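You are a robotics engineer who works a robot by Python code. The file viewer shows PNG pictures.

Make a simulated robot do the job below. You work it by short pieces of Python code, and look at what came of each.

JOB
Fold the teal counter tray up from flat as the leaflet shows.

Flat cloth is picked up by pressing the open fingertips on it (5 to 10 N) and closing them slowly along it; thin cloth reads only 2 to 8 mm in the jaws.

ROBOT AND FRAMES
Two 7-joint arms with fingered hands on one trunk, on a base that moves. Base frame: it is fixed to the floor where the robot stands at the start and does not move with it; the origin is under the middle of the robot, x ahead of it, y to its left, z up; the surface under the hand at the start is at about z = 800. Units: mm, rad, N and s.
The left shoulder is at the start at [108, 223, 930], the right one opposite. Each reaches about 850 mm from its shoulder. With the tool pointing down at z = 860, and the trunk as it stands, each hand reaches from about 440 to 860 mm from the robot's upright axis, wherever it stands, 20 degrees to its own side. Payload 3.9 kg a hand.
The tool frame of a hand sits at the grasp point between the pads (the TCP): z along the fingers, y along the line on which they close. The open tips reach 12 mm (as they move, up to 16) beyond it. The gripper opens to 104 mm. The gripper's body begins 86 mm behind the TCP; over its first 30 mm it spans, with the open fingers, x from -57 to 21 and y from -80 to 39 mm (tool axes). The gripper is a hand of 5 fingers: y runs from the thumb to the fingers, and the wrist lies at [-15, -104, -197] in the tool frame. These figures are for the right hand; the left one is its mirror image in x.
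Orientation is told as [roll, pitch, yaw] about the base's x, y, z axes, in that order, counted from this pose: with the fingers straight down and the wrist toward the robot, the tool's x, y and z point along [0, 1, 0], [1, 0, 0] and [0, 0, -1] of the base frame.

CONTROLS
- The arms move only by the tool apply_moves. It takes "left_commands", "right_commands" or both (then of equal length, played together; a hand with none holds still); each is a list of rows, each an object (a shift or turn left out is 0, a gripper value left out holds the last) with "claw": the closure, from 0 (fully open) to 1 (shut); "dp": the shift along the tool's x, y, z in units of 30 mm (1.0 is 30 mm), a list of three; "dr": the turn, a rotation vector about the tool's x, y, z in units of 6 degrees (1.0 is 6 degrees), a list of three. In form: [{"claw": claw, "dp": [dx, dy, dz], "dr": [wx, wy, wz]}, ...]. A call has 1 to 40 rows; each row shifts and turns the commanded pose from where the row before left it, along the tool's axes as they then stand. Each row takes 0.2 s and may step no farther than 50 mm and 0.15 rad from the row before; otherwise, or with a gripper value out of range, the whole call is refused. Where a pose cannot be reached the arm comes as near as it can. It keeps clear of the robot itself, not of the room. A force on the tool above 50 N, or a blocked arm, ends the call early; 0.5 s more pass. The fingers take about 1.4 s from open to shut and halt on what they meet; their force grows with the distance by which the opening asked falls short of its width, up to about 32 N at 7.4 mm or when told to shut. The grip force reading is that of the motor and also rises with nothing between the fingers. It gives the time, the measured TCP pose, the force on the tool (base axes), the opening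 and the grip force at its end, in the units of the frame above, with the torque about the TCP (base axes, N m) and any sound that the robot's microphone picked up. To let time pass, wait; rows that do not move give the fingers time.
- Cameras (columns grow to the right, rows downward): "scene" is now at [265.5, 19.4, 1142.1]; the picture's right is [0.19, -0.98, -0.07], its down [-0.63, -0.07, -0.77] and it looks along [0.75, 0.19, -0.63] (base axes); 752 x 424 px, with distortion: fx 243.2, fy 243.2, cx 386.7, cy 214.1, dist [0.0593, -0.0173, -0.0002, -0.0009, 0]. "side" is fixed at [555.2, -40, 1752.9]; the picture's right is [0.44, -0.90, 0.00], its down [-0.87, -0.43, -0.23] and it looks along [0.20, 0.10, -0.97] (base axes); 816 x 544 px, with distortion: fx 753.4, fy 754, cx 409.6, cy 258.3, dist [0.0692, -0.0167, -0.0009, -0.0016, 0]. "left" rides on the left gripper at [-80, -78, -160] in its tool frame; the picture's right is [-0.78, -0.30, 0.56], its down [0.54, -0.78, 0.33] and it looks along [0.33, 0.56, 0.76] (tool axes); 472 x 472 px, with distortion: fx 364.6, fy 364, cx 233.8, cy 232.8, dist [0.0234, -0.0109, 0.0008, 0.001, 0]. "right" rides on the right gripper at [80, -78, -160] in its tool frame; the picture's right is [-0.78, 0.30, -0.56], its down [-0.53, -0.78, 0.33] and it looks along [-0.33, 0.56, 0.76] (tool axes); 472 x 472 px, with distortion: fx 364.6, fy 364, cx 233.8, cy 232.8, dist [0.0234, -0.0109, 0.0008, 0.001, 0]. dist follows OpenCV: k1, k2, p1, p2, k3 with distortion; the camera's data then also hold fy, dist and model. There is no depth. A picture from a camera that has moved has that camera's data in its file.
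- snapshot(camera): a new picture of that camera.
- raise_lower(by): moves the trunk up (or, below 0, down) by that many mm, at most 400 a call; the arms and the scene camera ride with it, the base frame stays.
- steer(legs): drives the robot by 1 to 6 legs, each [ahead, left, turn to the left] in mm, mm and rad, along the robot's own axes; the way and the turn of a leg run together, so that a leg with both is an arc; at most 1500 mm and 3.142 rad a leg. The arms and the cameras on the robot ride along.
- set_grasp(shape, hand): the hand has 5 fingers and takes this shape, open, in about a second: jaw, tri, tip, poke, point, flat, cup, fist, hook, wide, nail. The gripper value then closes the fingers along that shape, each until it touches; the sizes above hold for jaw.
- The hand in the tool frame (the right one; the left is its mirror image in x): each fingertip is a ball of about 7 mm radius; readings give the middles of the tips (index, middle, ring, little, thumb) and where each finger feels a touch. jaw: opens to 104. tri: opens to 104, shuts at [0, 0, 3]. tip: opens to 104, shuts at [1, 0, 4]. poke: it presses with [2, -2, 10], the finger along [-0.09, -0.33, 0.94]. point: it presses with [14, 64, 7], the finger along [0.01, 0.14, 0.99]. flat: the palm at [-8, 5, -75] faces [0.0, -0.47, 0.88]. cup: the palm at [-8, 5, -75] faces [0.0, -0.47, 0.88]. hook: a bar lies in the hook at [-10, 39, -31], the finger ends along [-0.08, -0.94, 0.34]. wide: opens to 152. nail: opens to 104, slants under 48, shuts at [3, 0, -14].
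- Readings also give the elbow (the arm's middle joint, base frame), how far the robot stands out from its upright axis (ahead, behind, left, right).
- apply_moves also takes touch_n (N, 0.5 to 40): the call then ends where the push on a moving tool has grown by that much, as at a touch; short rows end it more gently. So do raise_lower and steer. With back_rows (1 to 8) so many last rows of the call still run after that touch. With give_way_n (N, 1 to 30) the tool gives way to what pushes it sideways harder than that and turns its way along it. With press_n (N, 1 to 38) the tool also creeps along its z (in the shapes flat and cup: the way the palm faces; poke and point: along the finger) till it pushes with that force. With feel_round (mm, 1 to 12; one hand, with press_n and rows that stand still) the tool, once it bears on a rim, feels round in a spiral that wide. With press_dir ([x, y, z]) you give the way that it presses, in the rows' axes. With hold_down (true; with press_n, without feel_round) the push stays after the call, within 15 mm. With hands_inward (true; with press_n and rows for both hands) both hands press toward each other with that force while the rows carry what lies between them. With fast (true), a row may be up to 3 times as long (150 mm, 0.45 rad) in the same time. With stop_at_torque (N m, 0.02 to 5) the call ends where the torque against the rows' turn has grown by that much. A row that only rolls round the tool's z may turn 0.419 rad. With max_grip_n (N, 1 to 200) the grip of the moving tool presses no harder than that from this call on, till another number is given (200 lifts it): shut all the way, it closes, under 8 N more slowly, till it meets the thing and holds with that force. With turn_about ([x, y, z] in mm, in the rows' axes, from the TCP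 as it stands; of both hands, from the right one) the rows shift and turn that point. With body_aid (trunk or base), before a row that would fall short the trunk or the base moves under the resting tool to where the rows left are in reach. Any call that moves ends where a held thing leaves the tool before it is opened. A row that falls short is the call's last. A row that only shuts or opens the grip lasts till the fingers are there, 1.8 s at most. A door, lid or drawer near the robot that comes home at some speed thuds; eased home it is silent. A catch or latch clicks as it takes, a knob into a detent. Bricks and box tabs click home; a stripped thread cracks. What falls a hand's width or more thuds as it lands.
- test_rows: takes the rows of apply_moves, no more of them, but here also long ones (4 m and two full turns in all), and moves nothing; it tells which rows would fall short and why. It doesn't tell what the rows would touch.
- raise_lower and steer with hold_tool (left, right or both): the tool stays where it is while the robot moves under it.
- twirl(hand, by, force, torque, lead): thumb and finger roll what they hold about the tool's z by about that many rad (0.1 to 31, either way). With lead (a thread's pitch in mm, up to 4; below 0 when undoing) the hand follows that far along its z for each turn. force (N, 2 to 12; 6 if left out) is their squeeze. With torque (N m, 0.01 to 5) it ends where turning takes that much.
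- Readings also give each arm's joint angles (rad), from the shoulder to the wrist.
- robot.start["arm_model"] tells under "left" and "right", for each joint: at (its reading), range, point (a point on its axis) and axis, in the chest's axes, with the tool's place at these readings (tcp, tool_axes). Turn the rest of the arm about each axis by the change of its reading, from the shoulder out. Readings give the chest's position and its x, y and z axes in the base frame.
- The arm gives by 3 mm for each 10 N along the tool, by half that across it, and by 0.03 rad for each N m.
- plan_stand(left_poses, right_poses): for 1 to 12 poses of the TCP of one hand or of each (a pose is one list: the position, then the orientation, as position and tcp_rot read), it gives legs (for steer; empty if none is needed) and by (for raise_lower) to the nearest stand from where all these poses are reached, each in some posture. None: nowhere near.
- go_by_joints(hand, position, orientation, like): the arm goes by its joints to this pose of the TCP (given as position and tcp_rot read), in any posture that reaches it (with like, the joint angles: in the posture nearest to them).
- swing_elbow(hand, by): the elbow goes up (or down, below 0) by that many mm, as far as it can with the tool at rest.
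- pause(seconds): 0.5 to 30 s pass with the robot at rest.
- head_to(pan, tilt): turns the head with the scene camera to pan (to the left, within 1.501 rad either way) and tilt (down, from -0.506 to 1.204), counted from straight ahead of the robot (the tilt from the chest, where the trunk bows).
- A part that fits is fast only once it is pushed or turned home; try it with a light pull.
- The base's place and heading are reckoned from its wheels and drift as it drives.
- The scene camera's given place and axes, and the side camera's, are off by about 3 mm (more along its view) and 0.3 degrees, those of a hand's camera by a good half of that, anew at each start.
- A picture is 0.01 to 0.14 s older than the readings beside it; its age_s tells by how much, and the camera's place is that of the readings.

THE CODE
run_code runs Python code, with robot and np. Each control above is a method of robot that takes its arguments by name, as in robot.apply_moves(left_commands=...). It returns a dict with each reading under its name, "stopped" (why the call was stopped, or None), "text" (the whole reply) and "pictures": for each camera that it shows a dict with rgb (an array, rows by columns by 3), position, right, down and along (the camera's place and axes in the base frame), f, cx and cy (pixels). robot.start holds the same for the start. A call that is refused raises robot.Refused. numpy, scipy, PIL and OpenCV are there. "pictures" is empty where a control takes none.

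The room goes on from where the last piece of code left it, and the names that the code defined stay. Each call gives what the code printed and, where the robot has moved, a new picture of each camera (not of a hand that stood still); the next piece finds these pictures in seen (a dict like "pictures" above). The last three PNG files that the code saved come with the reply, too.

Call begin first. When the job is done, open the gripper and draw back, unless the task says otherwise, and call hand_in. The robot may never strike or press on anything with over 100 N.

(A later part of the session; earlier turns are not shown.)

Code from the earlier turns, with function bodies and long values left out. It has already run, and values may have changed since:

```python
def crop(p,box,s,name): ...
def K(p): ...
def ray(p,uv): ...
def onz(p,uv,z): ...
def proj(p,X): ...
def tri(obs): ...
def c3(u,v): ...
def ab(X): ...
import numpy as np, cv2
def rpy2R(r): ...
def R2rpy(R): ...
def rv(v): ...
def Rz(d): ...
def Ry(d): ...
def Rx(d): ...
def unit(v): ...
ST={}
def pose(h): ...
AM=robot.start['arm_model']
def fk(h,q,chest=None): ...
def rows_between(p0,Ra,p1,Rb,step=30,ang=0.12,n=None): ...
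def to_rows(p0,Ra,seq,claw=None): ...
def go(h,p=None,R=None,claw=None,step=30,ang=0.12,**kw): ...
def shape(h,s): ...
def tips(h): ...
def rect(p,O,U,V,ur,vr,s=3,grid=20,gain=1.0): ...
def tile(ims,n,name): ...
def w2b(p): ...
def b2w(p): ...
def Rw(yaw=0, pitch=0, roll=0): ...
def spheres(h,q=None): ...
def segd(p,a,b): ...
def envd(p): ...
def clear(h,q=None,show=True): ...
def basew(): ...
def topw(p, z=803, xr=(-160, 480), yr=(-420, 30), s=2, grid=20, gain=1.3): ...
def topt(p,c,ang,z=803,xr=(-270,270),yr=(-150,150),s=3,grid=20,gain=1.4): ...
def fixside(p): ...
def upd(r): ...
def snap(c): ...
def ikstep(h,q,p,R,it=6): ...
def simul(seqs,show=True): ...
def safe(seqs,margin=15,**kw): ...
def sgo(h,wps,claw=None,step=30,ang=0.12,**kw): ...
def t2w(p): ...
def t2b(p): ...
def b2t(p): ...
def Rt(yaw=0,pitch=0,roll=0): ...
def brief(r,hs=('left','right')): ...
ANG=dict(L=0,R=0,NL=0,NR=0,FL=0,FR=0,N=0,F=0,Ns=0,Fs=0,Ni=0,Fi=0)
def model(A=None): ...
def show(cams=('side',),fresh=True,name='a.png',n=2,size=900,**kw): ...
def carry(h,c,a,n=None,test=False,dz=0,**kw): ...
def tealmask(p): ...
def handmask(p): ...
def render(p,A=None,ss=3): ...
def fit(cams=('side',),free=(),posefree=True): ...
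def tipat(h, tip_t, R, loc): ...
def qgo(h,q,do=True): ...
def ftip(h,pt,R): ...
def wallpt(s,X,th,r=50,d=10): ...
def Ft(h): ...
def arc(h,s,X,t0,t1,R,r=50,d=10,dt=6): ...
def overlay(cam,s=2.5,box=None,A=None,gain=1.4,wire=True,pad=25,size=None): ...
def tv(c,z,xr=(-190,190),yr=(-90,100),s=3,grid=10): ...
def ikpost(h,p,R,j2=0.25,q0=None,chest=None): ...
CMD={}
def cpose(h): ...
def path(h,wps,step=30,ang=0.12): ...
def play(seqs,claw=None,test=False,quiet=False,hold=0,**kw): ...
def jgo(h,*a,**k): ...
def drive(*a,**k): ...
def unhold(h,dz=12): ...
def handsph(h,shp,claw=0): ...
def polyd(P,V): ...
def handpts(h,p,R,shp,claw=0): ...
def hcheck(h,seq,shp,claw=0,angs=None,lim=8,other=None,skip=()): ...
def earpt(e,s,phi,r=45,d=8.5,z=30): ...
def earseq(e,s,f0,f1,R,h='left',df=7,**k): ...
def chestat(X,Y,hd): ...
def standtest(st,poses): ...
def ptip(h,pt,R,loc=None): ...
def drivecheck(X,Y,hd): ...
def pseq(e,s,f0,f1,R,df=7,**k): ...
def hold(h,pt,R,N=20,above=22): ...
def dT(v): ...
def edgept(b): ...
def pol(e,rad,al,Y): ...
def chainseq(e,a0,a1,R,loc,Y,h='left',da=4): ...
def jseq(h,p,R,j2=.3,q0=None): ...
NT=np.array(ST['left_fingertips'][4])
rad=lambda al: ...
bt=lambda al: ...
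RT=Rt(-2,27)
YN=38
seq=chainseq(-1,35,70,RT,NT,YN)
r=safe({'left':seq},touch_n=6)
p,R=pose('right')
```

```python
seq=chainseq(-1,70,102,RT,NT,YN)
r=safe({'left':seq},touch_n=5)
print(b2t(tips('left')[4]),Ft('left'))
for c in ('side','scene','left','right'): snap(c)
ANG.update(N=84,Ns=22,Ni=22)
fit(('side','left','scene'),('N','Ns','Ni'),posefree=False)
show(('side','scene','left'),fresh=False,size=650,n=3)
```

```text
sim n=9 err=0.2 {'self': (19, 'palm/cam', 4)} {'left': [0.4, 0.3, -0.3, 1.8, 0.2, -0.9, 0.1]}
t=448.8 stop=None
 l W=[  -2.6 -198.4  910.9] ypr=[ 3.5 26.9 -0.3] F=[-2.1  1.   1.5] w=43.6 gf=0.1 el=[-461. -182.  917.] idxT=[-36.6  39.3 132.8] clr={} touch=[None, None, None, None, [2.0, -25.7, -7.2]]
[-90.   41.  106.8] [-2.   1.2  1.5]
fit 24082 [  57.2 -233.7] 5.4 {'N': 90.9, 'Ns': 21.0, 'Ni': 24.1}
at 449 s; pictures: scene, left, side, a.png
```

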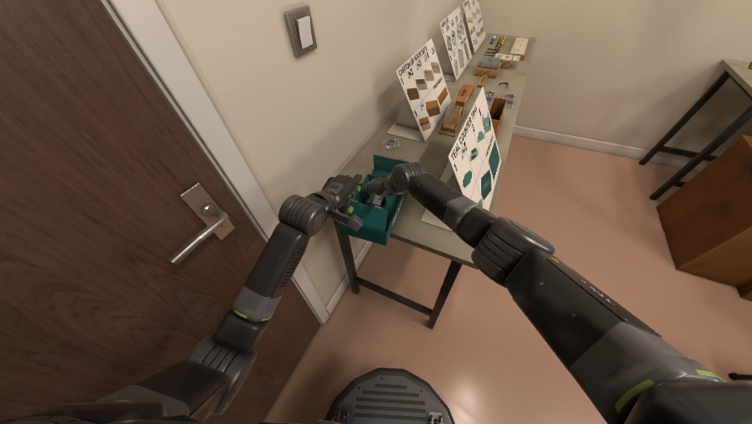

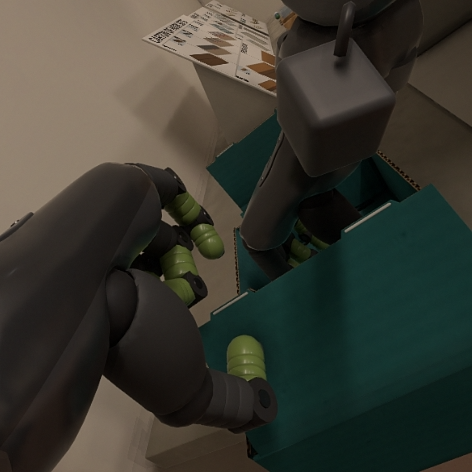

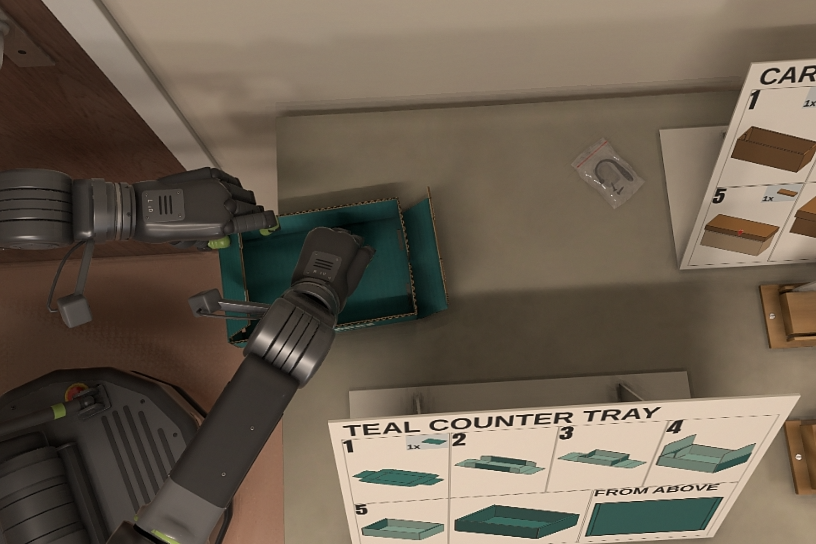

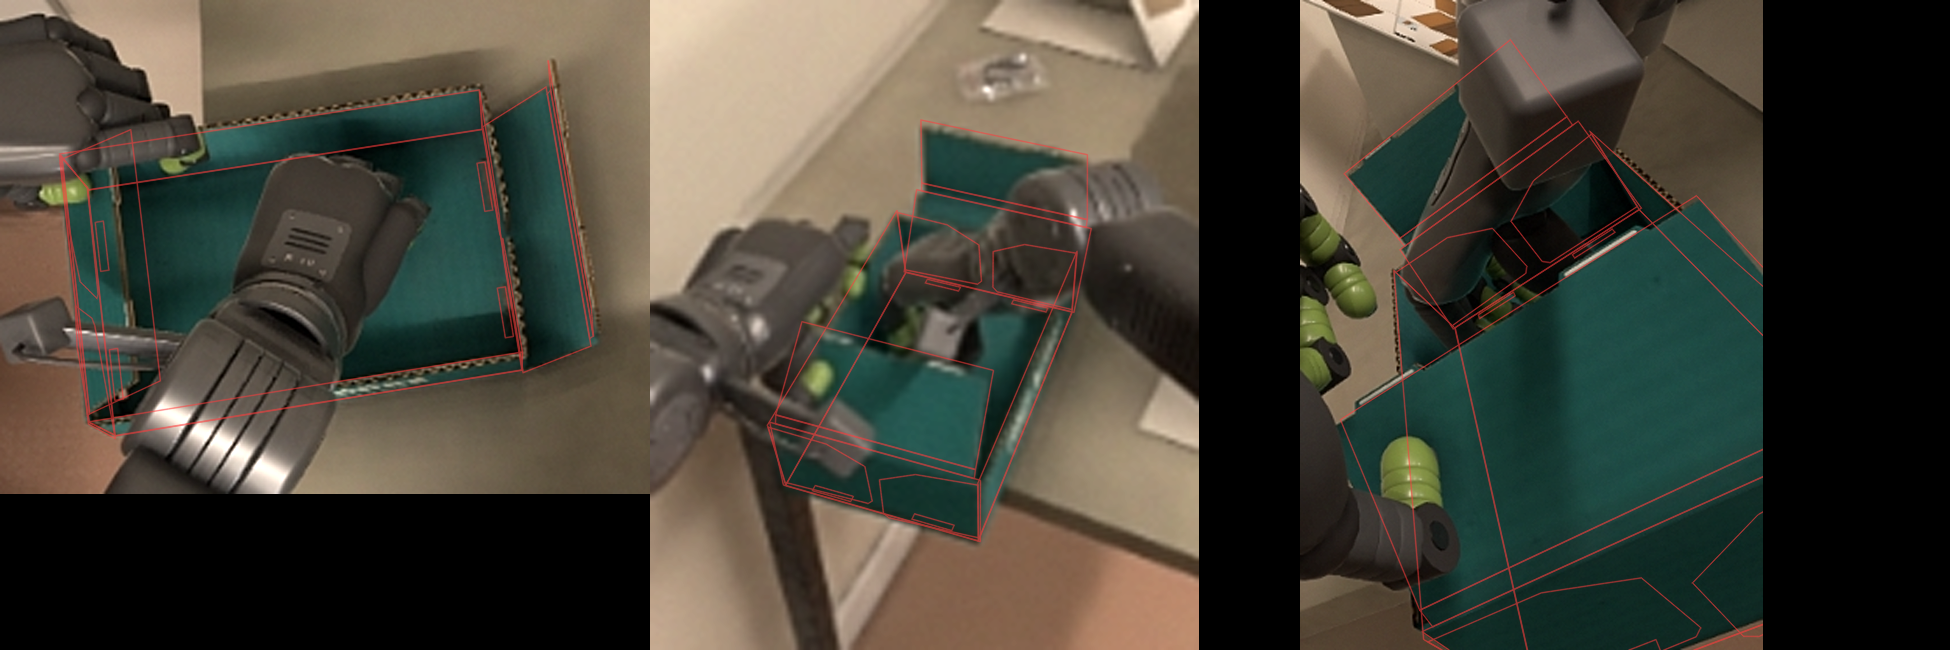

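```python
seq=chainseq(-1,102,62,RT,NT,YN)
seq+=rows_between(*seq[-1],*ptip('left',(-215,YN,135),RT,NT),step=15)
r=safe({'left':seq})
for c in ('side','scene','left','right'): snap(c)
ANG.update(N=58,Ns=12,Ni=12)
fit(('side','left','scene'),('N','Ns','Ni'),posefree=False)
show(('side','scene','left'),fresh=False,size=650,n=3)
print(np.array(ST['right_fingertips']))
def rollf(e,psi,r=45,d=9.):
    s=np.radians((90+psi)/2);p=np.radians(psi)
    C=np.array([-111,66])+6.5*np.array([np.cos(s),np.sin(s)])
    f=C+r*np.array([np.cos(p),np.sin(p)])+d*np.array([-np.sin(p),np.cos(p)])
    return np.array([-e*f[0],f[1]])
def jawpose(f,th,half,Y,yaw=0,side=1):
    # f: (X,z) of the rolling tip; side=+1 fingers, -1 thumb
    R=Rt(yaw,th);return t2b([f[0],Y,f[1]])-R@np.array([0,side*half,3.7]),R
def nearroll(psi,Y=5,xt=-122,yaw=0):
    f=rollf(-1,psi);th=np.interp(psi,[-90,-60,-30,0,90],[-6,0,13,25,25])
    half=(f[0]-xt)/np.cos(np.radians(th))/2
    half=np.interp(psi,[0,45],[half,59]) if psi>0 else half
    return jawpose(f,th,half,Y,yaw),1-(half-7)/52
oth=('right',*pose('right'),'jaw',.85)
ps=np.arange(45,-91,-7.5)
for Y in (0,10):
    S=[nearroll(p,Y) for p in ps]
    hcheck('left',[s[0] for s in S],'jaw',[s[1] for s in S],[dict(N=90,Ns=(90-p)/2,Ni=(90-p)/2) for p in ps],other=oth,lim=6)
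    simul({'left':[s[0] for s in S]})
print(np.round([s[1] for s in S],2))
```

```text
sim n=16 err=0.2 {'self': (20, 'palm/cam', 2)} {'left': [0.1, 0.4, -0.2, 2.3, 0.3, -1.1, 0.2]}
t=452.4 stop=None
 l W=[-129.2 -211.1  940. ] ypr=[ 3.7 27.2 -0.4] F=[-0.8  1.   0.3] w=43.2 gf=0.0 el=[-565. -170.  909.] idxT=[-163.9   38.6  161.9] clr={}
fit 20465 [  57.2 -233.7] 5.4 {'N': 58.3, 'Ns': 2.4, 'Ni': 7.3}
[[  6.4  14.8   3.8]
 [-11.2  13.9   3.1]
 [-27.1  15.7   1.8]
 [-43.6  18.4 -11.9]
 [ -0.2 -16.2   3.2]]
hcheck {'Ni:i3': (-1.4, 18), 'Ni:m3': (-1.3, 18), 'Ni:r3': (0.0, 18), 'other': (-3.9, 4, 'palm', 'cam'), 'NR:t3': (-0.3, 14), 'N:t3': (2.3, 14), 'NL:t3': (4.2, 17), 'N:t2': (4.7, 14), 'NR:t2': (2.1, 17), 'Ns:t2': (5.1, 14), 'Ni:i2': (2.1, 18), 'NL:m3': (4.7, 18), 'N:i3': (5.1, 18), 'N:m3': (5.2, 18), 'Ni:l3': (4.6, 18)}
sim n=19 err=0.2 {'self': (-8, 'palm/cam', 4)} {'left': [0.5, 0.1, -0.4, 1.7, 0.2, -1.5, 0.2]}
hcheck {'Ni:i3': (-1.4, 18), 'Ni:m3': (-1.3, 18), 'Ni:r3': (0.0, 18), 'other': (5.3, 4, 'palm', 'cam'), 'NL:t3': (2.8, 14), 'N:t3': (2.3, 14), 'N:t2': (4.7, 14), 'NL:t2': (5.5, 15), 'Ns:t2': (5.1, 14), 'Ni:i2': (2.1, 18), 'NL:i3': (4.6, 18), 'NL:m3': (4.7, 18), 'N:i3': (5.1, 18), 'N:m3': (5.2, 18), 'Ni:l3': (4.6, 18)}
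sim n=19 err=0.2 {'self': (1, 'palm/cam', 4)} {'left': [0.5, 0.2, -0.4, 1.7, 0.2, -1.5, 0.2]}
[0.  0.1 0.2 0.3 0.4 0.4 0.5 0.5 0.5 0.5 0.5 0.6 0.6 0.6 0.7 0.7 0.8 0.8 0.9]
at 452 s; pictures: scene, left, side, a.png
```

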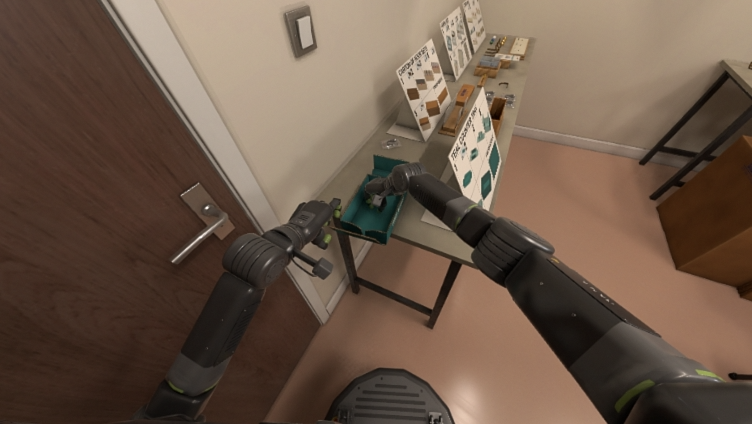

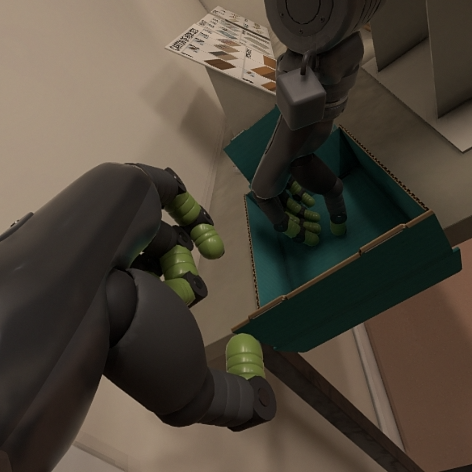

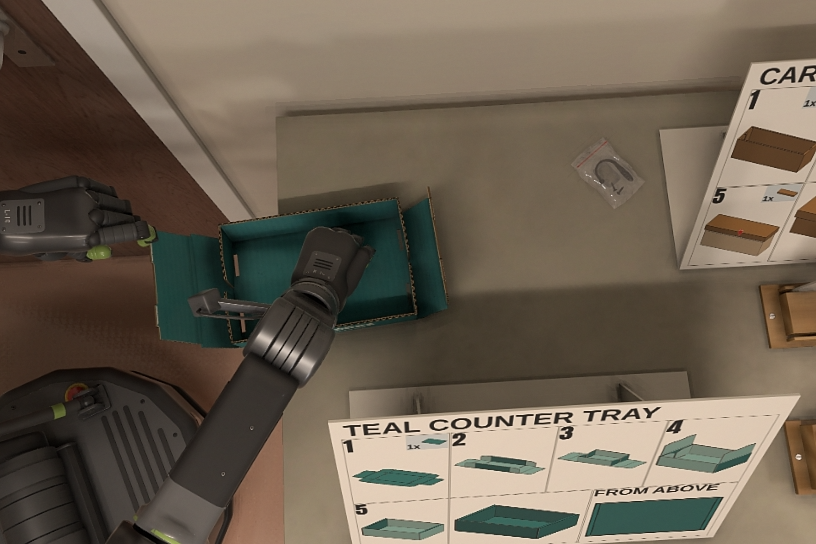

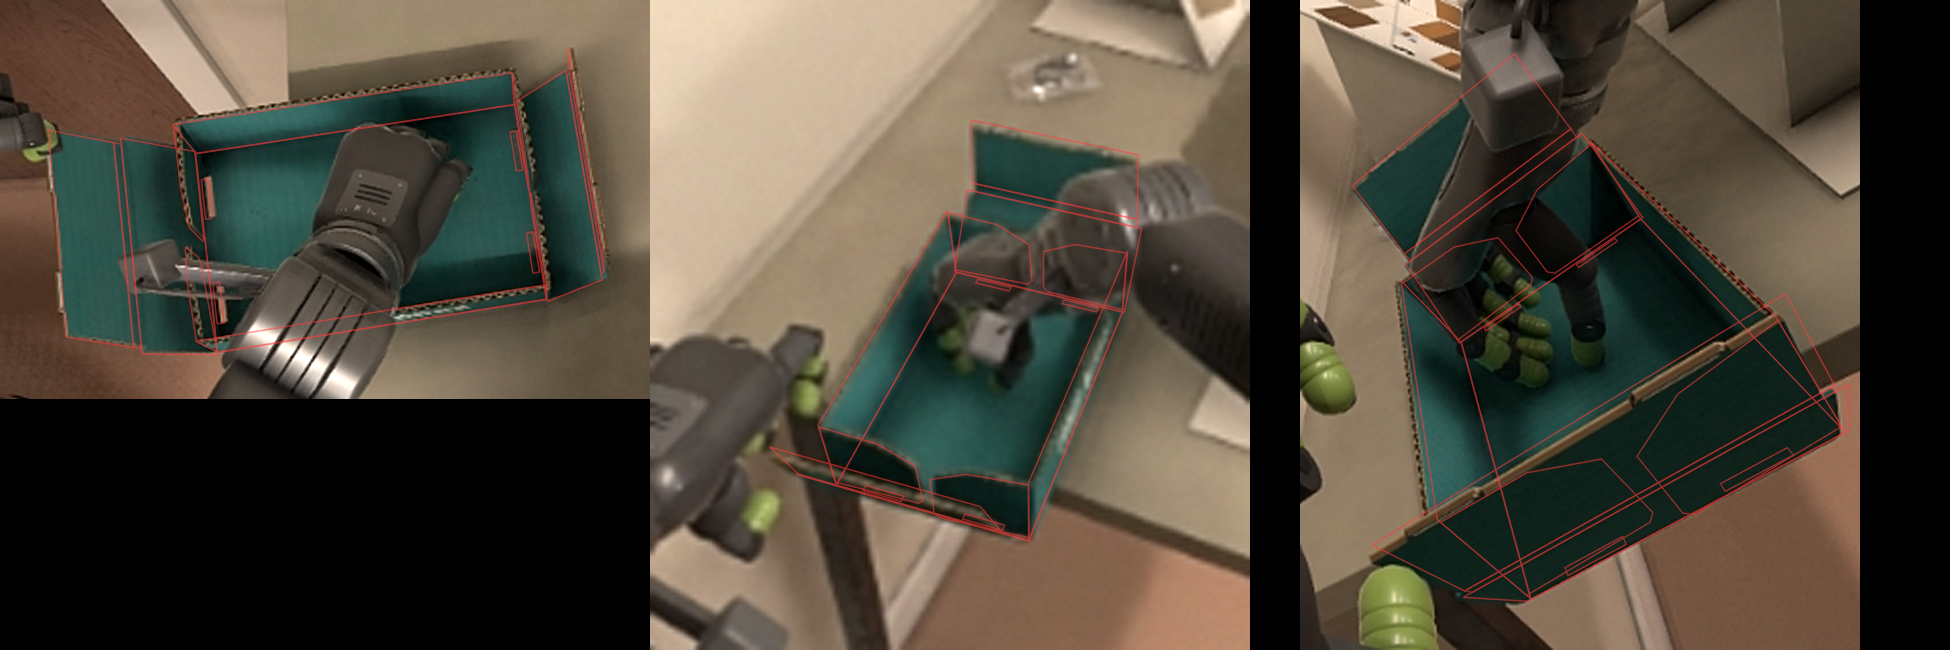

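```python
print(np.round(AM['left']['range'],2).tolist())
import io,contextlib
def quiet(f,*a,**k):
    with contextlib.redirect_stdout(io.StringIO()): return f(*a,**k)
S=[nearroll(p,10) for p in ps]
LP=[handpts('left',*s[0],'jaw',s[1]) for s in S]
# add left camera bracket
res=[]
for x in (10,25,40,55):
  for y in (-25,-10,8):
    for yaw in (56,66,76,86):
      for pit in (-8,3,12):
        R=Rt(yaw,pit);p=t2b([x,y,12])
        q=ST['right_joint angles']
        for (pp,RR) in rows_between(*pose('right'),p,R): q,e=ikstep('right',q,pp,RR)
        c=clear('right',q,False)
        Q,rq,nq=handpts('right',p,R,'jaw',.85)
        d=min((np.linalg.norm(P[:,None]-Q[None],axis=2)-r[:,None]-rq[None]).min() for P,r,_ in LP)
        res.append((round(min(d,c['leaf'][0]),1),x,y,yaw,pit,round(d),c['leaf'],round(e,1),np.round(q,1).tolist()))
res.sort(reverse=True)
for r_ in res[:14]: print(r_)
print(b2w(ST['right_elbow']),clear('right'))
```

```text
[[-1.15, 2.97], [-0.4, 2.57], [-2.57, 2.57], [0.03, 2.51], [-2.86, 2.86], [-2.01, 2.01], [-3.0, 3.0]]
(np.float64(87.4), 55, -25, 86, 12, 87, (215, 'cam'), np.float64(276.8), [1.8, -0.4, -0.5, 0.0, 2.0, -1.1, -2.3])
(np.float64(85.1), 55, -25, 86, 3, 85, (88, 'fore'), np.float64(39.1), [1.4, -0.4, -0.8, 0.0, 1.7, -1.0, -1.8])
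(62, 40, 8, 86, 12, 68, (62, 'fore'), np.float64(33.9), [1.3, -0.4, -0.7, 0.0, 1.8, -0.9, -1.7])
(np.float64(56.7), 55, -10, 86, -8, 57, (116, 'fore'), np.float64(87.4), [1.0, 0.5, -1.5, 1.6, 1.4, -0.9, -0.2])
(np.float64(54.0), 25, -25, 86, -8, 54, (79, 'fore'), np.float64(24.5), [1.4, -0.4, -1.0, 0.0, 1.5, -1.0, -1.4])
(np.float64(52.1), 55, -25, 76, -8, 52, (87, 'fore'), np.float64(208.3), [1.4, -0.4, -1.0, 0.0, 1.5, -0.9, -1.2])
(np.float64(42.4), 55, -10, 76, -8, 42, (106, 'fore'), np.float64(48.4), [1.5, -0.4, -0.9, 0.0, 1.7, -0.9, -1.7])
(np.float64(40.6), 55, 8, 76, 3, 41, (76, 'fore'), np.float64(37.3), [1.4, -0.4, -0.9, 0.0, 1.7, -0.8, -1.5])
(np.float64(38.5), 55, -25, 66, -8, 39, (78, 'fore'), np.float64(28.2), [1.4, -0.4, -1.0, 0.0, 1.5, -0.8, -1.1])
(np.float64(36.8), 40, 8, 86, -8, 37, (97, 'fore'), np.float64(105.6), [1.0, 0.3, -1.5, 1.4, 1.4, -0.9, -0.3])
(np.float64(34.1), 40, -10, 76, -8, 34, (76, 'fore'), np.float64(36.6), [1.3, -0.4, -1.1, 0.0, 1.5, -0.9, -1.2])
(np.float64(33.3), 55, 8, 76, -8, 33, (77, 'fore'), np.float64(81.8), [1.3, -0.4, -1.3, 0.0, 1.7, -1.0, -1.1])
(np.float64(30.6), 55, -10, 66, -8, 31, (47, 'fore'), np.float64(61.2), [1.1, 0.1, -1.4, 0.9, 1.2, -0.9, -0.1])
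(30, 40, -10, 86, -8, 49, (30, 'fore'), np.float64(145.8), [1.1, -0.0, -1.3, 0.6, 1.4, -0.9, -0.7])
  right {'leaf': (31, 'fore'), 'table': (40, 'palm')}
[-125.6 -574.7 1063.3] {'wall': (185, 'palm'), 'handle': (286, 'cam'), 'leaf': (31, 'fore'), 'leaf2': (383, 'palm'), 'table': (40, 'palm')}
at 452 s; pictures: none, as the robot has not moved
```

```python
for r_ in [x for x in res if x[7]<1.5][:12]: print(r_)
print(basew() if 'basew' in globals() else None)
```

```text
(20, 25, 8, 66, 12, 26, (20, 'fore'), np.float64(0.0), [1.0, 0.0, -1.1, 0.7, 1.2, -0.6, -0.5])
(np.float64(20.0), 25, -10, 56, 12, 20, (29, 'fore'), np.float64(0.1), [1.0, 0.1, -1.2, 0.9, 0.9, -0.6, 0.0])
(20, 10, 8, 76, 3, 25, (20, 'fore'), np.float64(0.1), [1.1, -0.1, -1.0, 0.5, 1.3, -0.8, -0.8])
(np.float64(19.8), 25, -25, 56, 12, 20, (23, 'fore'), np.float64(0.1), [1.0, 0.2, -1.2, 1.0, 0.9, -0.6, 0.0])
(19, 40, -10, 56, 12, 22, (19, 'fore'), np.float64(0.0), [1.0, 0.1, -1.1, 0.8, 1.0, -0.6, -0.1])
(np.float64(18.1), 10, -10, 66, 3, 18, (19, 'fore'), np.float64(0.0), [1.1, 0.0, -1.1, 0.8, 1.1, -0.8, -0.3])
(np.float64(17.5), 10, -25, 66, -8, 17, (18, 'fore'), np.float64(0.0), [1.2, -0.1, -1.2, 0.5, 1.2, -0.9, -0.4])
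(np.float64(17.4), 10, -10, 66, 12, 17, (20, 'fore'), np.float64(0.0), [1.0, 0.1, -1.1, 0.9, 1.1, -0.6, -0.3])
(17, 25, -25, 56, 3, 20, (17, 'fore'), np.float64(0.0), [1.1, 0.1, -1.2, 0.8, 1.0, -0.8, -0.0])
(np.float64(16.3), 10, 8, 66, 12, 16, (29, 'fore'), np.float64(0.0), [1.0, 0.1, -1.1, 0.8, 1.1, -0.6, -0.4])
(14, 25, -25, 66, -8, 23, (14, 'fore'), np.float64(0.1), [1.2, -0.2, -1.1, 0.3, 1.2, -0.9, -0.5])
(13, 10, -25, 76, -8, 33, (13, 'fore'), np.float64(0.1), [1.2, -0.2, -1.1, 0.4, 1.3, -1.0, -0.7])
(array([-480.4, -515.1]), np.float64(20.983207915486283))
at 452 s; pictures: none, as the robot has not moved
```

```python
def jawpose(f,th,half,Y,yaw=0,side=1,roll=0):
    R=Rt(yaw,th,roll);return t2b([f[0],Y,f[1]])-R@np.array([0,side*half,3.7]),R
def nearroll(psi,Y=12,xt=-122,yaw=0,r=45,d=9.):
    f=rollf(-1,psi,r,d);th=np.interp(psi,[-90,-60,-30,0,90],[-2,3,14,25,25]);ro=np.interp(psi,[-75,-10],[0,-8])
    half=(f[0]-xt)/np.cos(np.radians(th))/2
    half=np.interp(psi,[0,45],[half,50]) if psi>0 else half
    return jawpose(f,th,half,Y,yaw,roll=ro),1-(half-7)/52
Q,rq,nq=handpts(*oth)
for p in ps:
    (pp,RR),c=nearroll(p)
    P,r,nm=handpts('left',pp,RR,'jaw',c)
    D=np.linalg.norm(P[:,None]-Q[None],axis=2)-r[:,None]-rq[None];a,b=np.unravel_index(D.argmin(),D.shape)
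    hf=7+52*(1-c)
    print(p,round(c,2),round(D[a,b]),nm[a],nq[b],'f',b2t(pp+RR@[0,hf,3.7]),'t',b2t(pp+RR@[0,-hf,3.7]),'cam',b2t(pp+RR@[-80,-78,-160]))
S=[nearroll(p) for p in ps]
hcheck('left',[s[0] for s in S],'jaw',[s[1] for s in S],[dict(N=90,Ns=(90-p)/2,Ni=(90-p)/2) for p in ps],other=oth,lim=6)
simul({'left':[s[0] for s in S]})
```

```text
45.0 0.17 22 i1 cam f [-83.1  12.  110.2] t [-173.7   12.    67.9] cam [-272.3  -44.4  213.1]
37.5 0.26 21 i1 cam f [-77.9  12.  106.4] t [-160.8   12.    67.7] cam [-263.2  -44.4  211.1]
30.0 0.32 20 palm cam f [-73.3  12.  101.9] t [-149.9   12.    66.2] cam [-255.5  -44.4  208.1]
22.5 0.37 18 palm cam f [-69.3  12.   96.9] t [-140.9   12.    63.5] cam [-249.   -44.4  204.3]
15.0 0.42 17 palm cam f [-65.9  12.   91.5] t [-133.5   12.    60. ] cam [-243.6  -44.4  199.8]
7.5 0.46 18 palm cam f [-63.3  12.   85.7] t [-127.3   12.    55.8] cam [-239.2  -44.4  194.8]
0.0 0.49 19 palm cam f [-61.4  12.   79.6] t [-122.    12.    51.3] cam [-235.6  -44.4  189.5]
-7.5 0.49 21 palm cam f [-60.3  12.   73.3] t [-122.    12.    48.1] cam [-229.   -44.4  191.5]
-15.0 0.5 22 palm cam f [-60.  12.  67.] t [-122.    12.    45.1] cam [-222.2  -46.3  192.7]
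-22.5 0.52 24 palm cam f [-60.6  12.   60.7] t [-122.    12.    42.2] cam [-215.5  -49.1  193.4]
-30.0 0.54 23 palm cam f [-61.9  12.   54.5] t [-122.    12.    39.6] cam [-208.9  -51.8  193.8]
-37.5 0.57 23 palm cam f [-64.   12.   48.6] t [-122.    12.    37.1] cam [-202.6  -54.6  194. ]
-45.0 0.6 24 palm cam f [-66.8  12.   43. ] t [-122.    12.    34.8] cam [-196.5  -57.3  194. ]
-52.5 0.64 24 palm cam f [-70.3  12.   37.9] t [-122.    12.    32.7] cam [-190.5  -60.   194. ]
-60.0 0.68 23 palm cam f [-74.4  12.   33.2] t [-122.    12.    30.7] cam [-184.8  -62.7  193.8]
-67.5 0.72 23 palm cam f [-79.1  12.   29.1] t [-122.    12.    27.8] cam [-183.5  -65.4  191. ]
-75.0 0.77 24 palm cam f [-84.2  12.   25.7] t [-122.    12.    25.4] cam [-182.5  -68.   188.6]
-82.5 0.82 25 palm cam f [-89.7  12.   23. ] t [-122.    12.    23.4] cam [-181.7  -68.   187.9]
-90.0 0.88 26 palm cam f [-95.5  12.   21. ] t [-122.    12.    21.9] cam [-181.   -68.   187.8]
hcheck {'Ni:i3': (-1.4, 18), 'Ni:m3': (-1.3, 18), 'Ni:r3': (-0.2, 18), 'other': (17.4, 4, 'palm', 'cam'), 'NL:t3': (2.9, 16), 'N:t3': (2.4, 16), 'N:t2': (5.7, 14), 'L:l2': (5.6, 18), 'Ni:i2': (1.2, 18), 'Ni:l3': (3.5, 18), 'NL:i3': (4.6, 18), 'NL:m3': (4.7, 18), 'NL:r3': (5.8, 18), 'N:i3': (5.1, 18), 'N:m3': (5.2, 18)}
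sim n=19 err=0.2 {'self': (11, 'palm/cam', 4)} {'left': [0.4, 0.2, -0.5, 1.7, 0.3, -1.4, 0.2]}
at 452 s; pictures: none, as the robot has not moved
```

```python
r=sgo('left',[(t2b([-255,20,125]),Rt(0,25,-8))],step=20)
shape('left','jaw');CMD.pop('left',None)
print(np.array(ST['left_fingertips']),ST['left_grip_width'])
p,R=jawpose((-200,100),25,59,12,roll=-8)
r=sgo('left',[(p,R)],step=15)
print([b2t(t) for t in tips('left')])
show(('side','scene','left'),size=650,n=3)
```

```text
sim n=4 err=0.0 {'self': (79, 'palm/cam', 0)} {'left': [-0.2, 0.5, -0.1, 2.5, 0.4, -1.0, 0.3]}
t=453.7 stop=None
 l W=[-199.5 -234.3  931.2] ypr=[ 5.7 24.9 -8.3] F=[ 0.8  0.4 -1.2] w=43.2 gf=0.1 el=[-644. -178.  921.] idxT=[-235.    24.7  152.3] clr={}
[[ -6.6  55.8   3.6]
 [ 10.5  55.9   5.6]
 [ 27.5  50.4   1.8]
 [ 43.5  46.  -13.4]
 [ -0.8 -58.3   2. ]] 95.4
sim n=4 err=0.0 {} {'left': [-0.3, 0.4, -0.2, 2.4, 0.3, -0.9, 0.2]}
t=456.1 stop=None
 l W=[-199.3 -247.   881.3] ypr=[ 5.5 24.9 -8.3] F=[0.2 0.2 0.2] w=98.3 gf=0.1 el=[-665. -203.  919.] idxT=[-203.     5.2  100.4] clr={}
[array([-203. ,    5.2,  100.4]), array([-200.9,   21.4,   97.5]), array([-200.3,   38.6,   99.2]), array([-211.2,   55.9,  112.9]), array([-309.1,   10.6,   51.4])]
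at 456 s; pictures: scene, left, side, a.png
```

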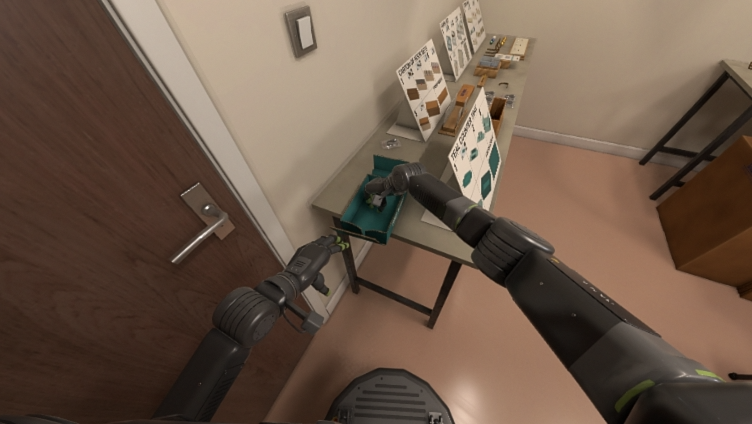

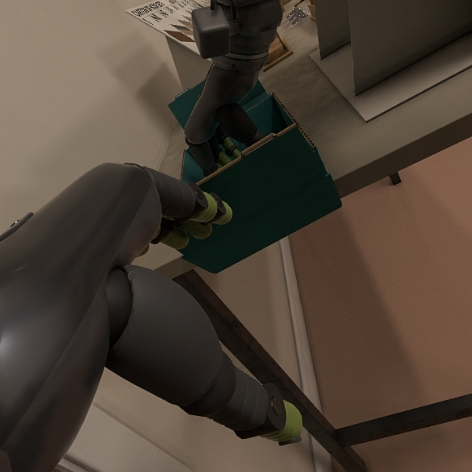

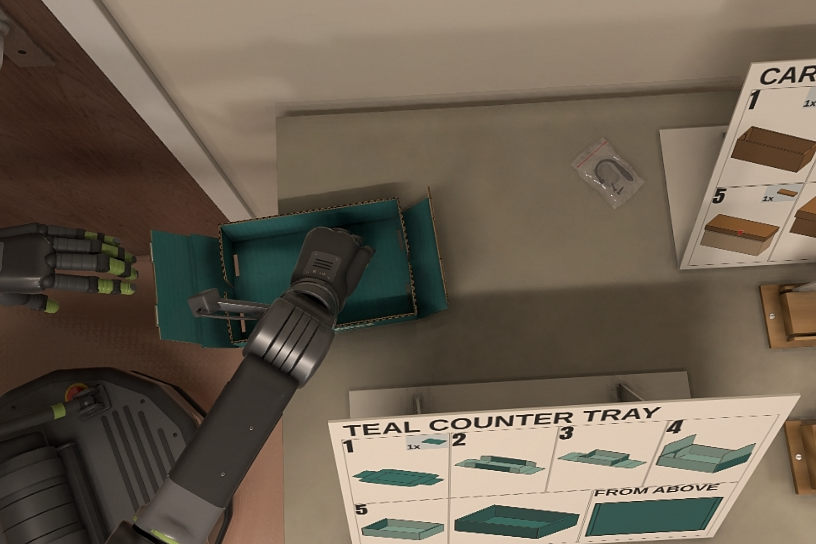

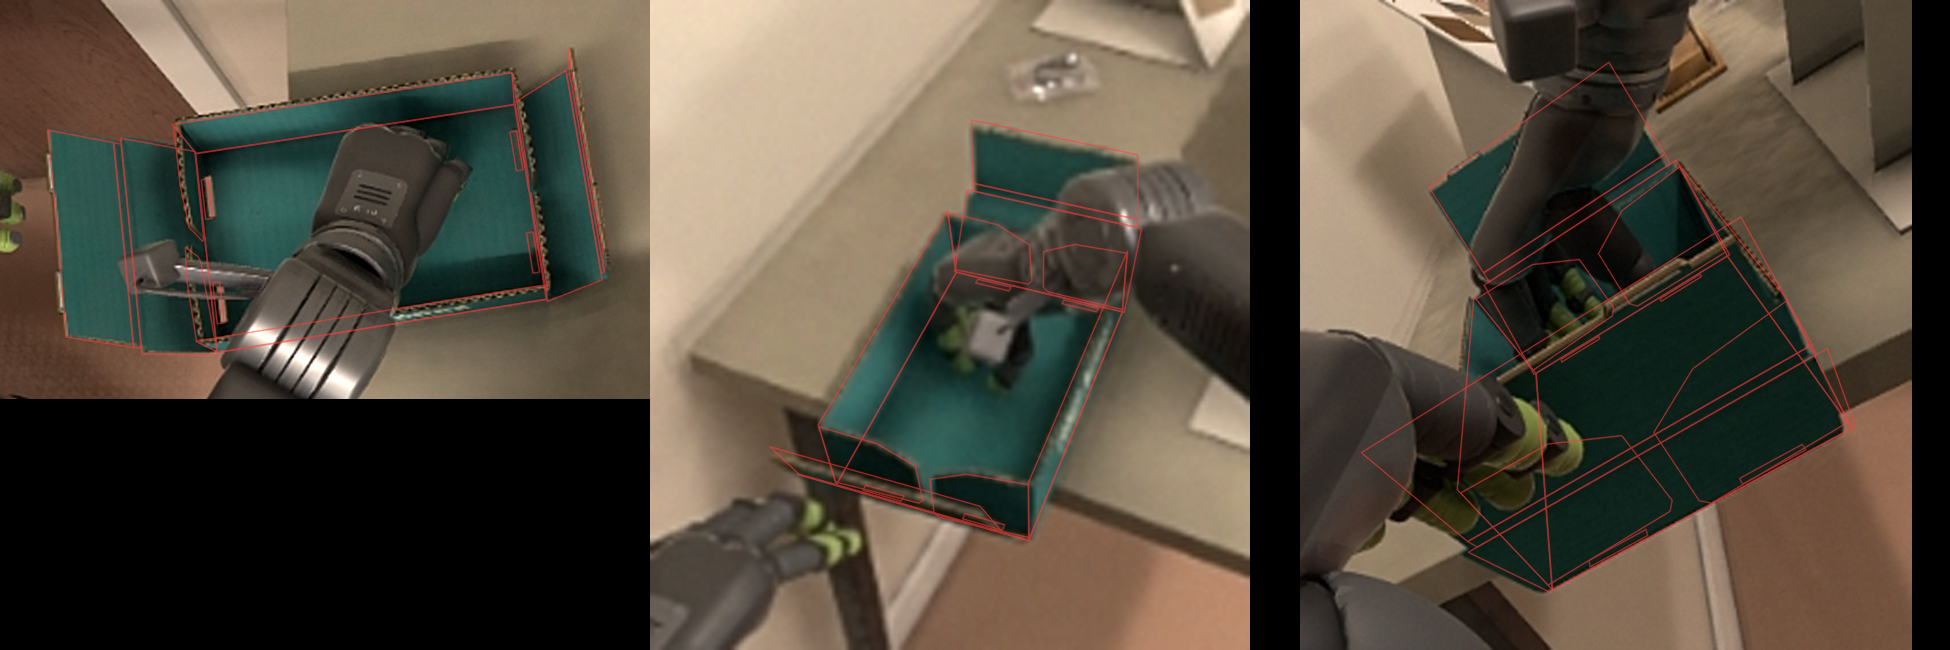

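```python
wp=[(-185,100),(-175,101),(-165,104.5),(-154,108),(-142,110.5),(-130,112),(-118,113),(-106,113),(-94,112),(-83,110)]
seq=[jawpose(f,25,58,12,roll=-8) for f in wp]
r=safe({'left':seq},margin=8,touch_n=6)
print([b2t(t) for t in tips('left')],Ft('left'))
ANG.update(N=90,Ns=22,Ni=22)
for c in ('side','scene','left','right'): snap(c)
fit(('side','left','scene'),('N','Ns','Ni'),posefree=False)
show(('side','scene','left'),fresh=False,size=650,n=3)
```

```text
sim n=10 err=0.3 {'self': (23, 'palm/cam', 9)} {'left': [0.1, 0.3, -0.3, 2.1, 0.3, -1.0, 0.2]}
t=461.4 stop=None
 l W=[ -80.5 -237.7  893.9] ypr=[ 5.6 25.  -8.3] F=[-1.9 -0.4  0.7] w=98.2 gf=0.0 el=[-534. -191.  898.] idxT=[-83.9   3.3 113.1] clr={} touch=[None, [15.2, 61.3, 12.1], None, None, None]
[array([-83.9,   3.3, 113.1]), array([-81.8,  18.5, 110.5]), array([-80.8,  35.6, 111.5]), array([-92.2,  54. , 125.6]), array([-189.9,    8.6,   63.8])] [-1.9 -0.3  0.7]
fit 20697 [  57.2 -233.7] 5.4 {'N': 90.8, 'Ns': 9.4, 'Ni': 46.9}
at 462 s; pictures: scene, left, side, a.png
```

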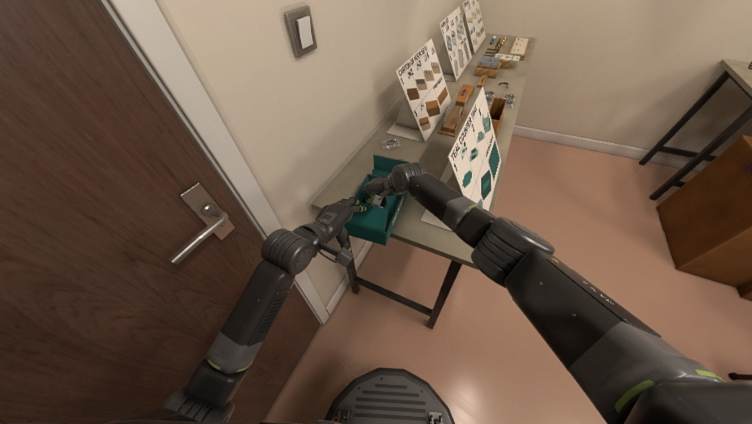

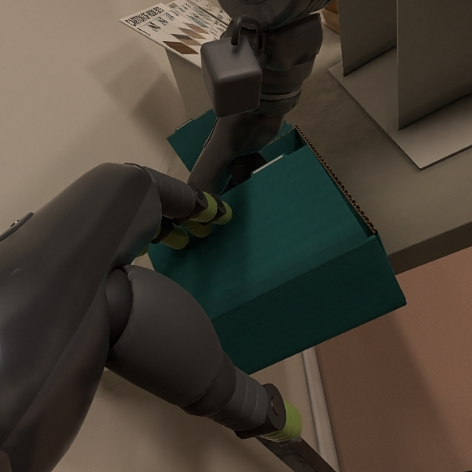

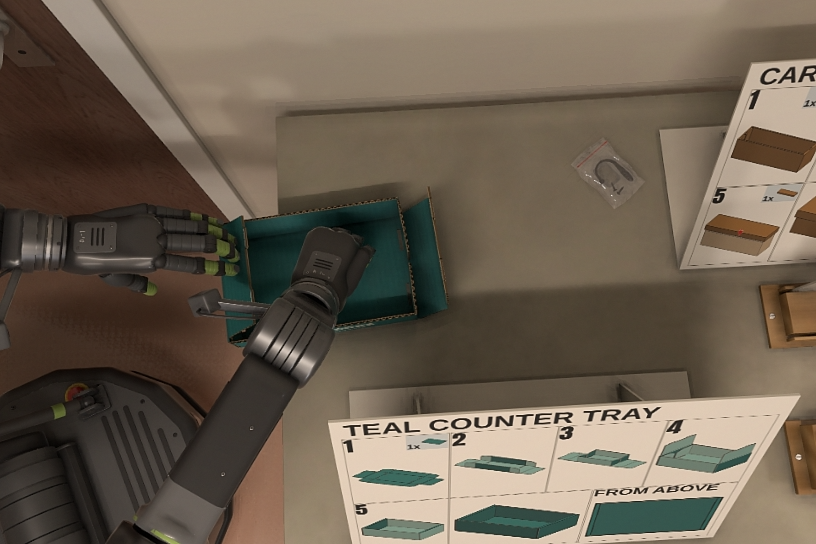

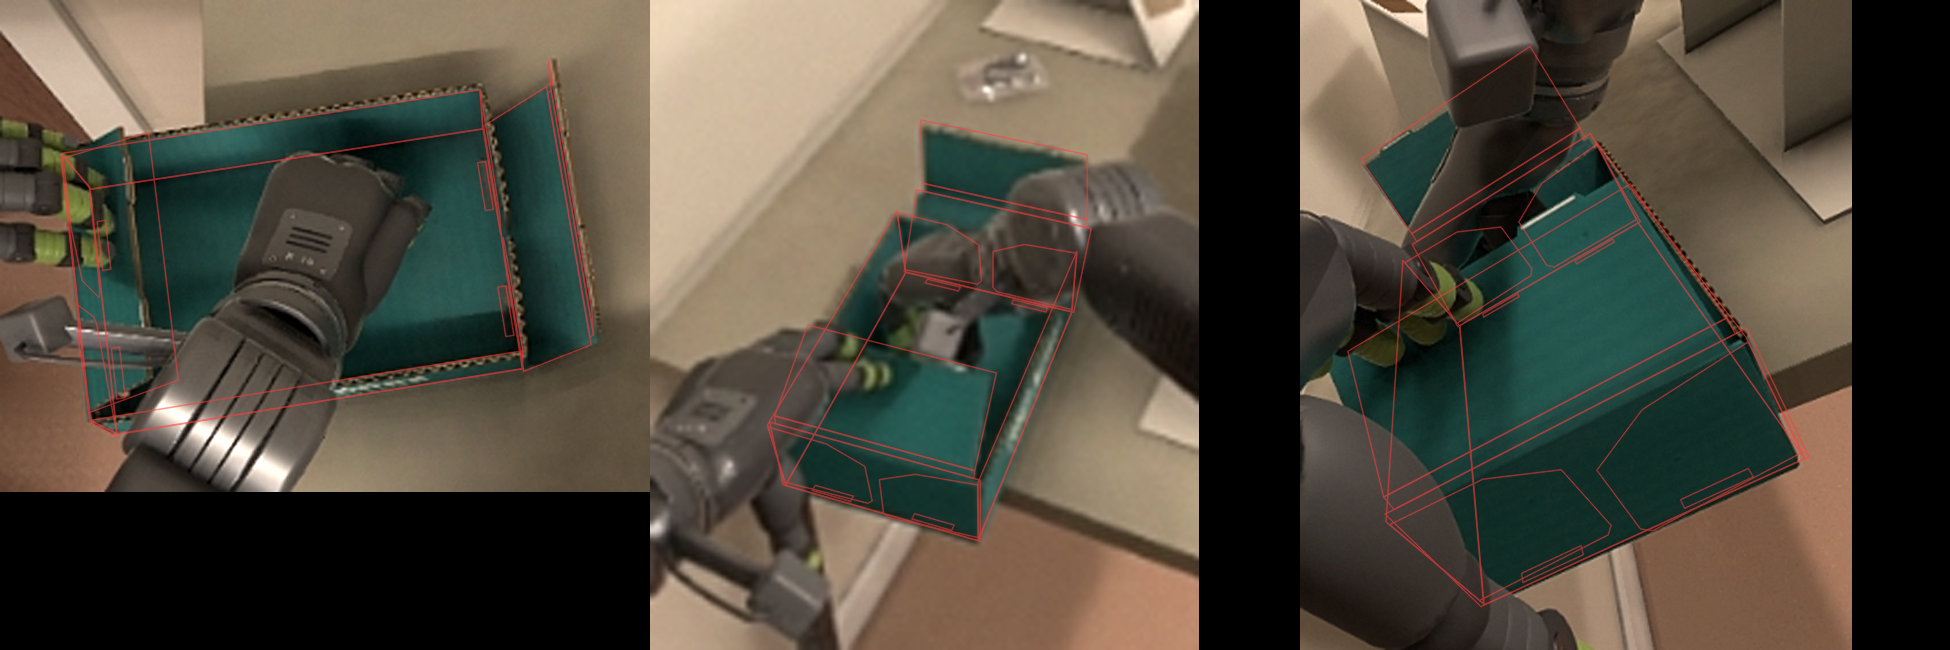

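```python
def nearroll(psi,Y=12,xt=-124,yaw=0,r=45,d=9.):
    f=rollf(-1,psi,r,d);th=np.interp(psi,[-90,-60,-30,0,90],[-2,3,14,25,25]);ro=np.interp(psi,[-75,-10],[0,-8])
    f0=rollf(-1,min(psi,0),r,d)
    half=(f0[0]-xt)/np.cos(np.radians(th))/2
    half=np.interp(psi,[0,45],[half,58]) if psi>0 else half
    return jawpose(f,th,half,Y,yaw,roll=ro),1-(half-7)/52
S=[nearroll(p,xt=-126) for p in (37.5,30,22.5,15,7.5,0)]
print([round(s[1],2) for s in S])
r=safe({'left':[s[0] for s in S]},margin=8,claw={'left':[s[1] for s in S]},touch_n=8)
print([b2t(t) for t in tips('left')],Ft('left'),Ft('right'))
ANG.update(N=90,Ns=45,Ni=45)
show(('side','scene','left','right'),size=800,n=2)
```

```text
[np.float64(0.09), np.float64(0.16), np.float64(0.23), np.float64(0.31), np.float64(0.38), np.float64(0.45)]
sim n=6 err=0.2 {'self': (13, 'palm/cam', 3)} {'left': [0.2, 0.3, -0.3, 1.9, 0.3, -0.9, 0.2]}
t=464.6 stop=None
 l W=[ -38.2 -232.9  870.9] ypr=[ 5.6 25.  -8.2] F=[-0.4  0.8  2.4] w=49.1 gf=0.1 el=[-505. -198.  901.] idxT=[-64.6   4.9  76.9] clr={} touch=[None, [14.4, 37.6, 11.7], None, None, None]
[array([-64.6,   4.9,  76.9]), array([-58.6,  19.9,  77.5]), array([-59.5,  36.5,  79.9]), array([-61.6,  54.6,  88.6]), array([-115.4,    8.9,   56.1])] [-0.3  0.8  2.4] [-0.1 -1.  14.2]
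at 465 s; pictures: scene, left, side, a.png
```

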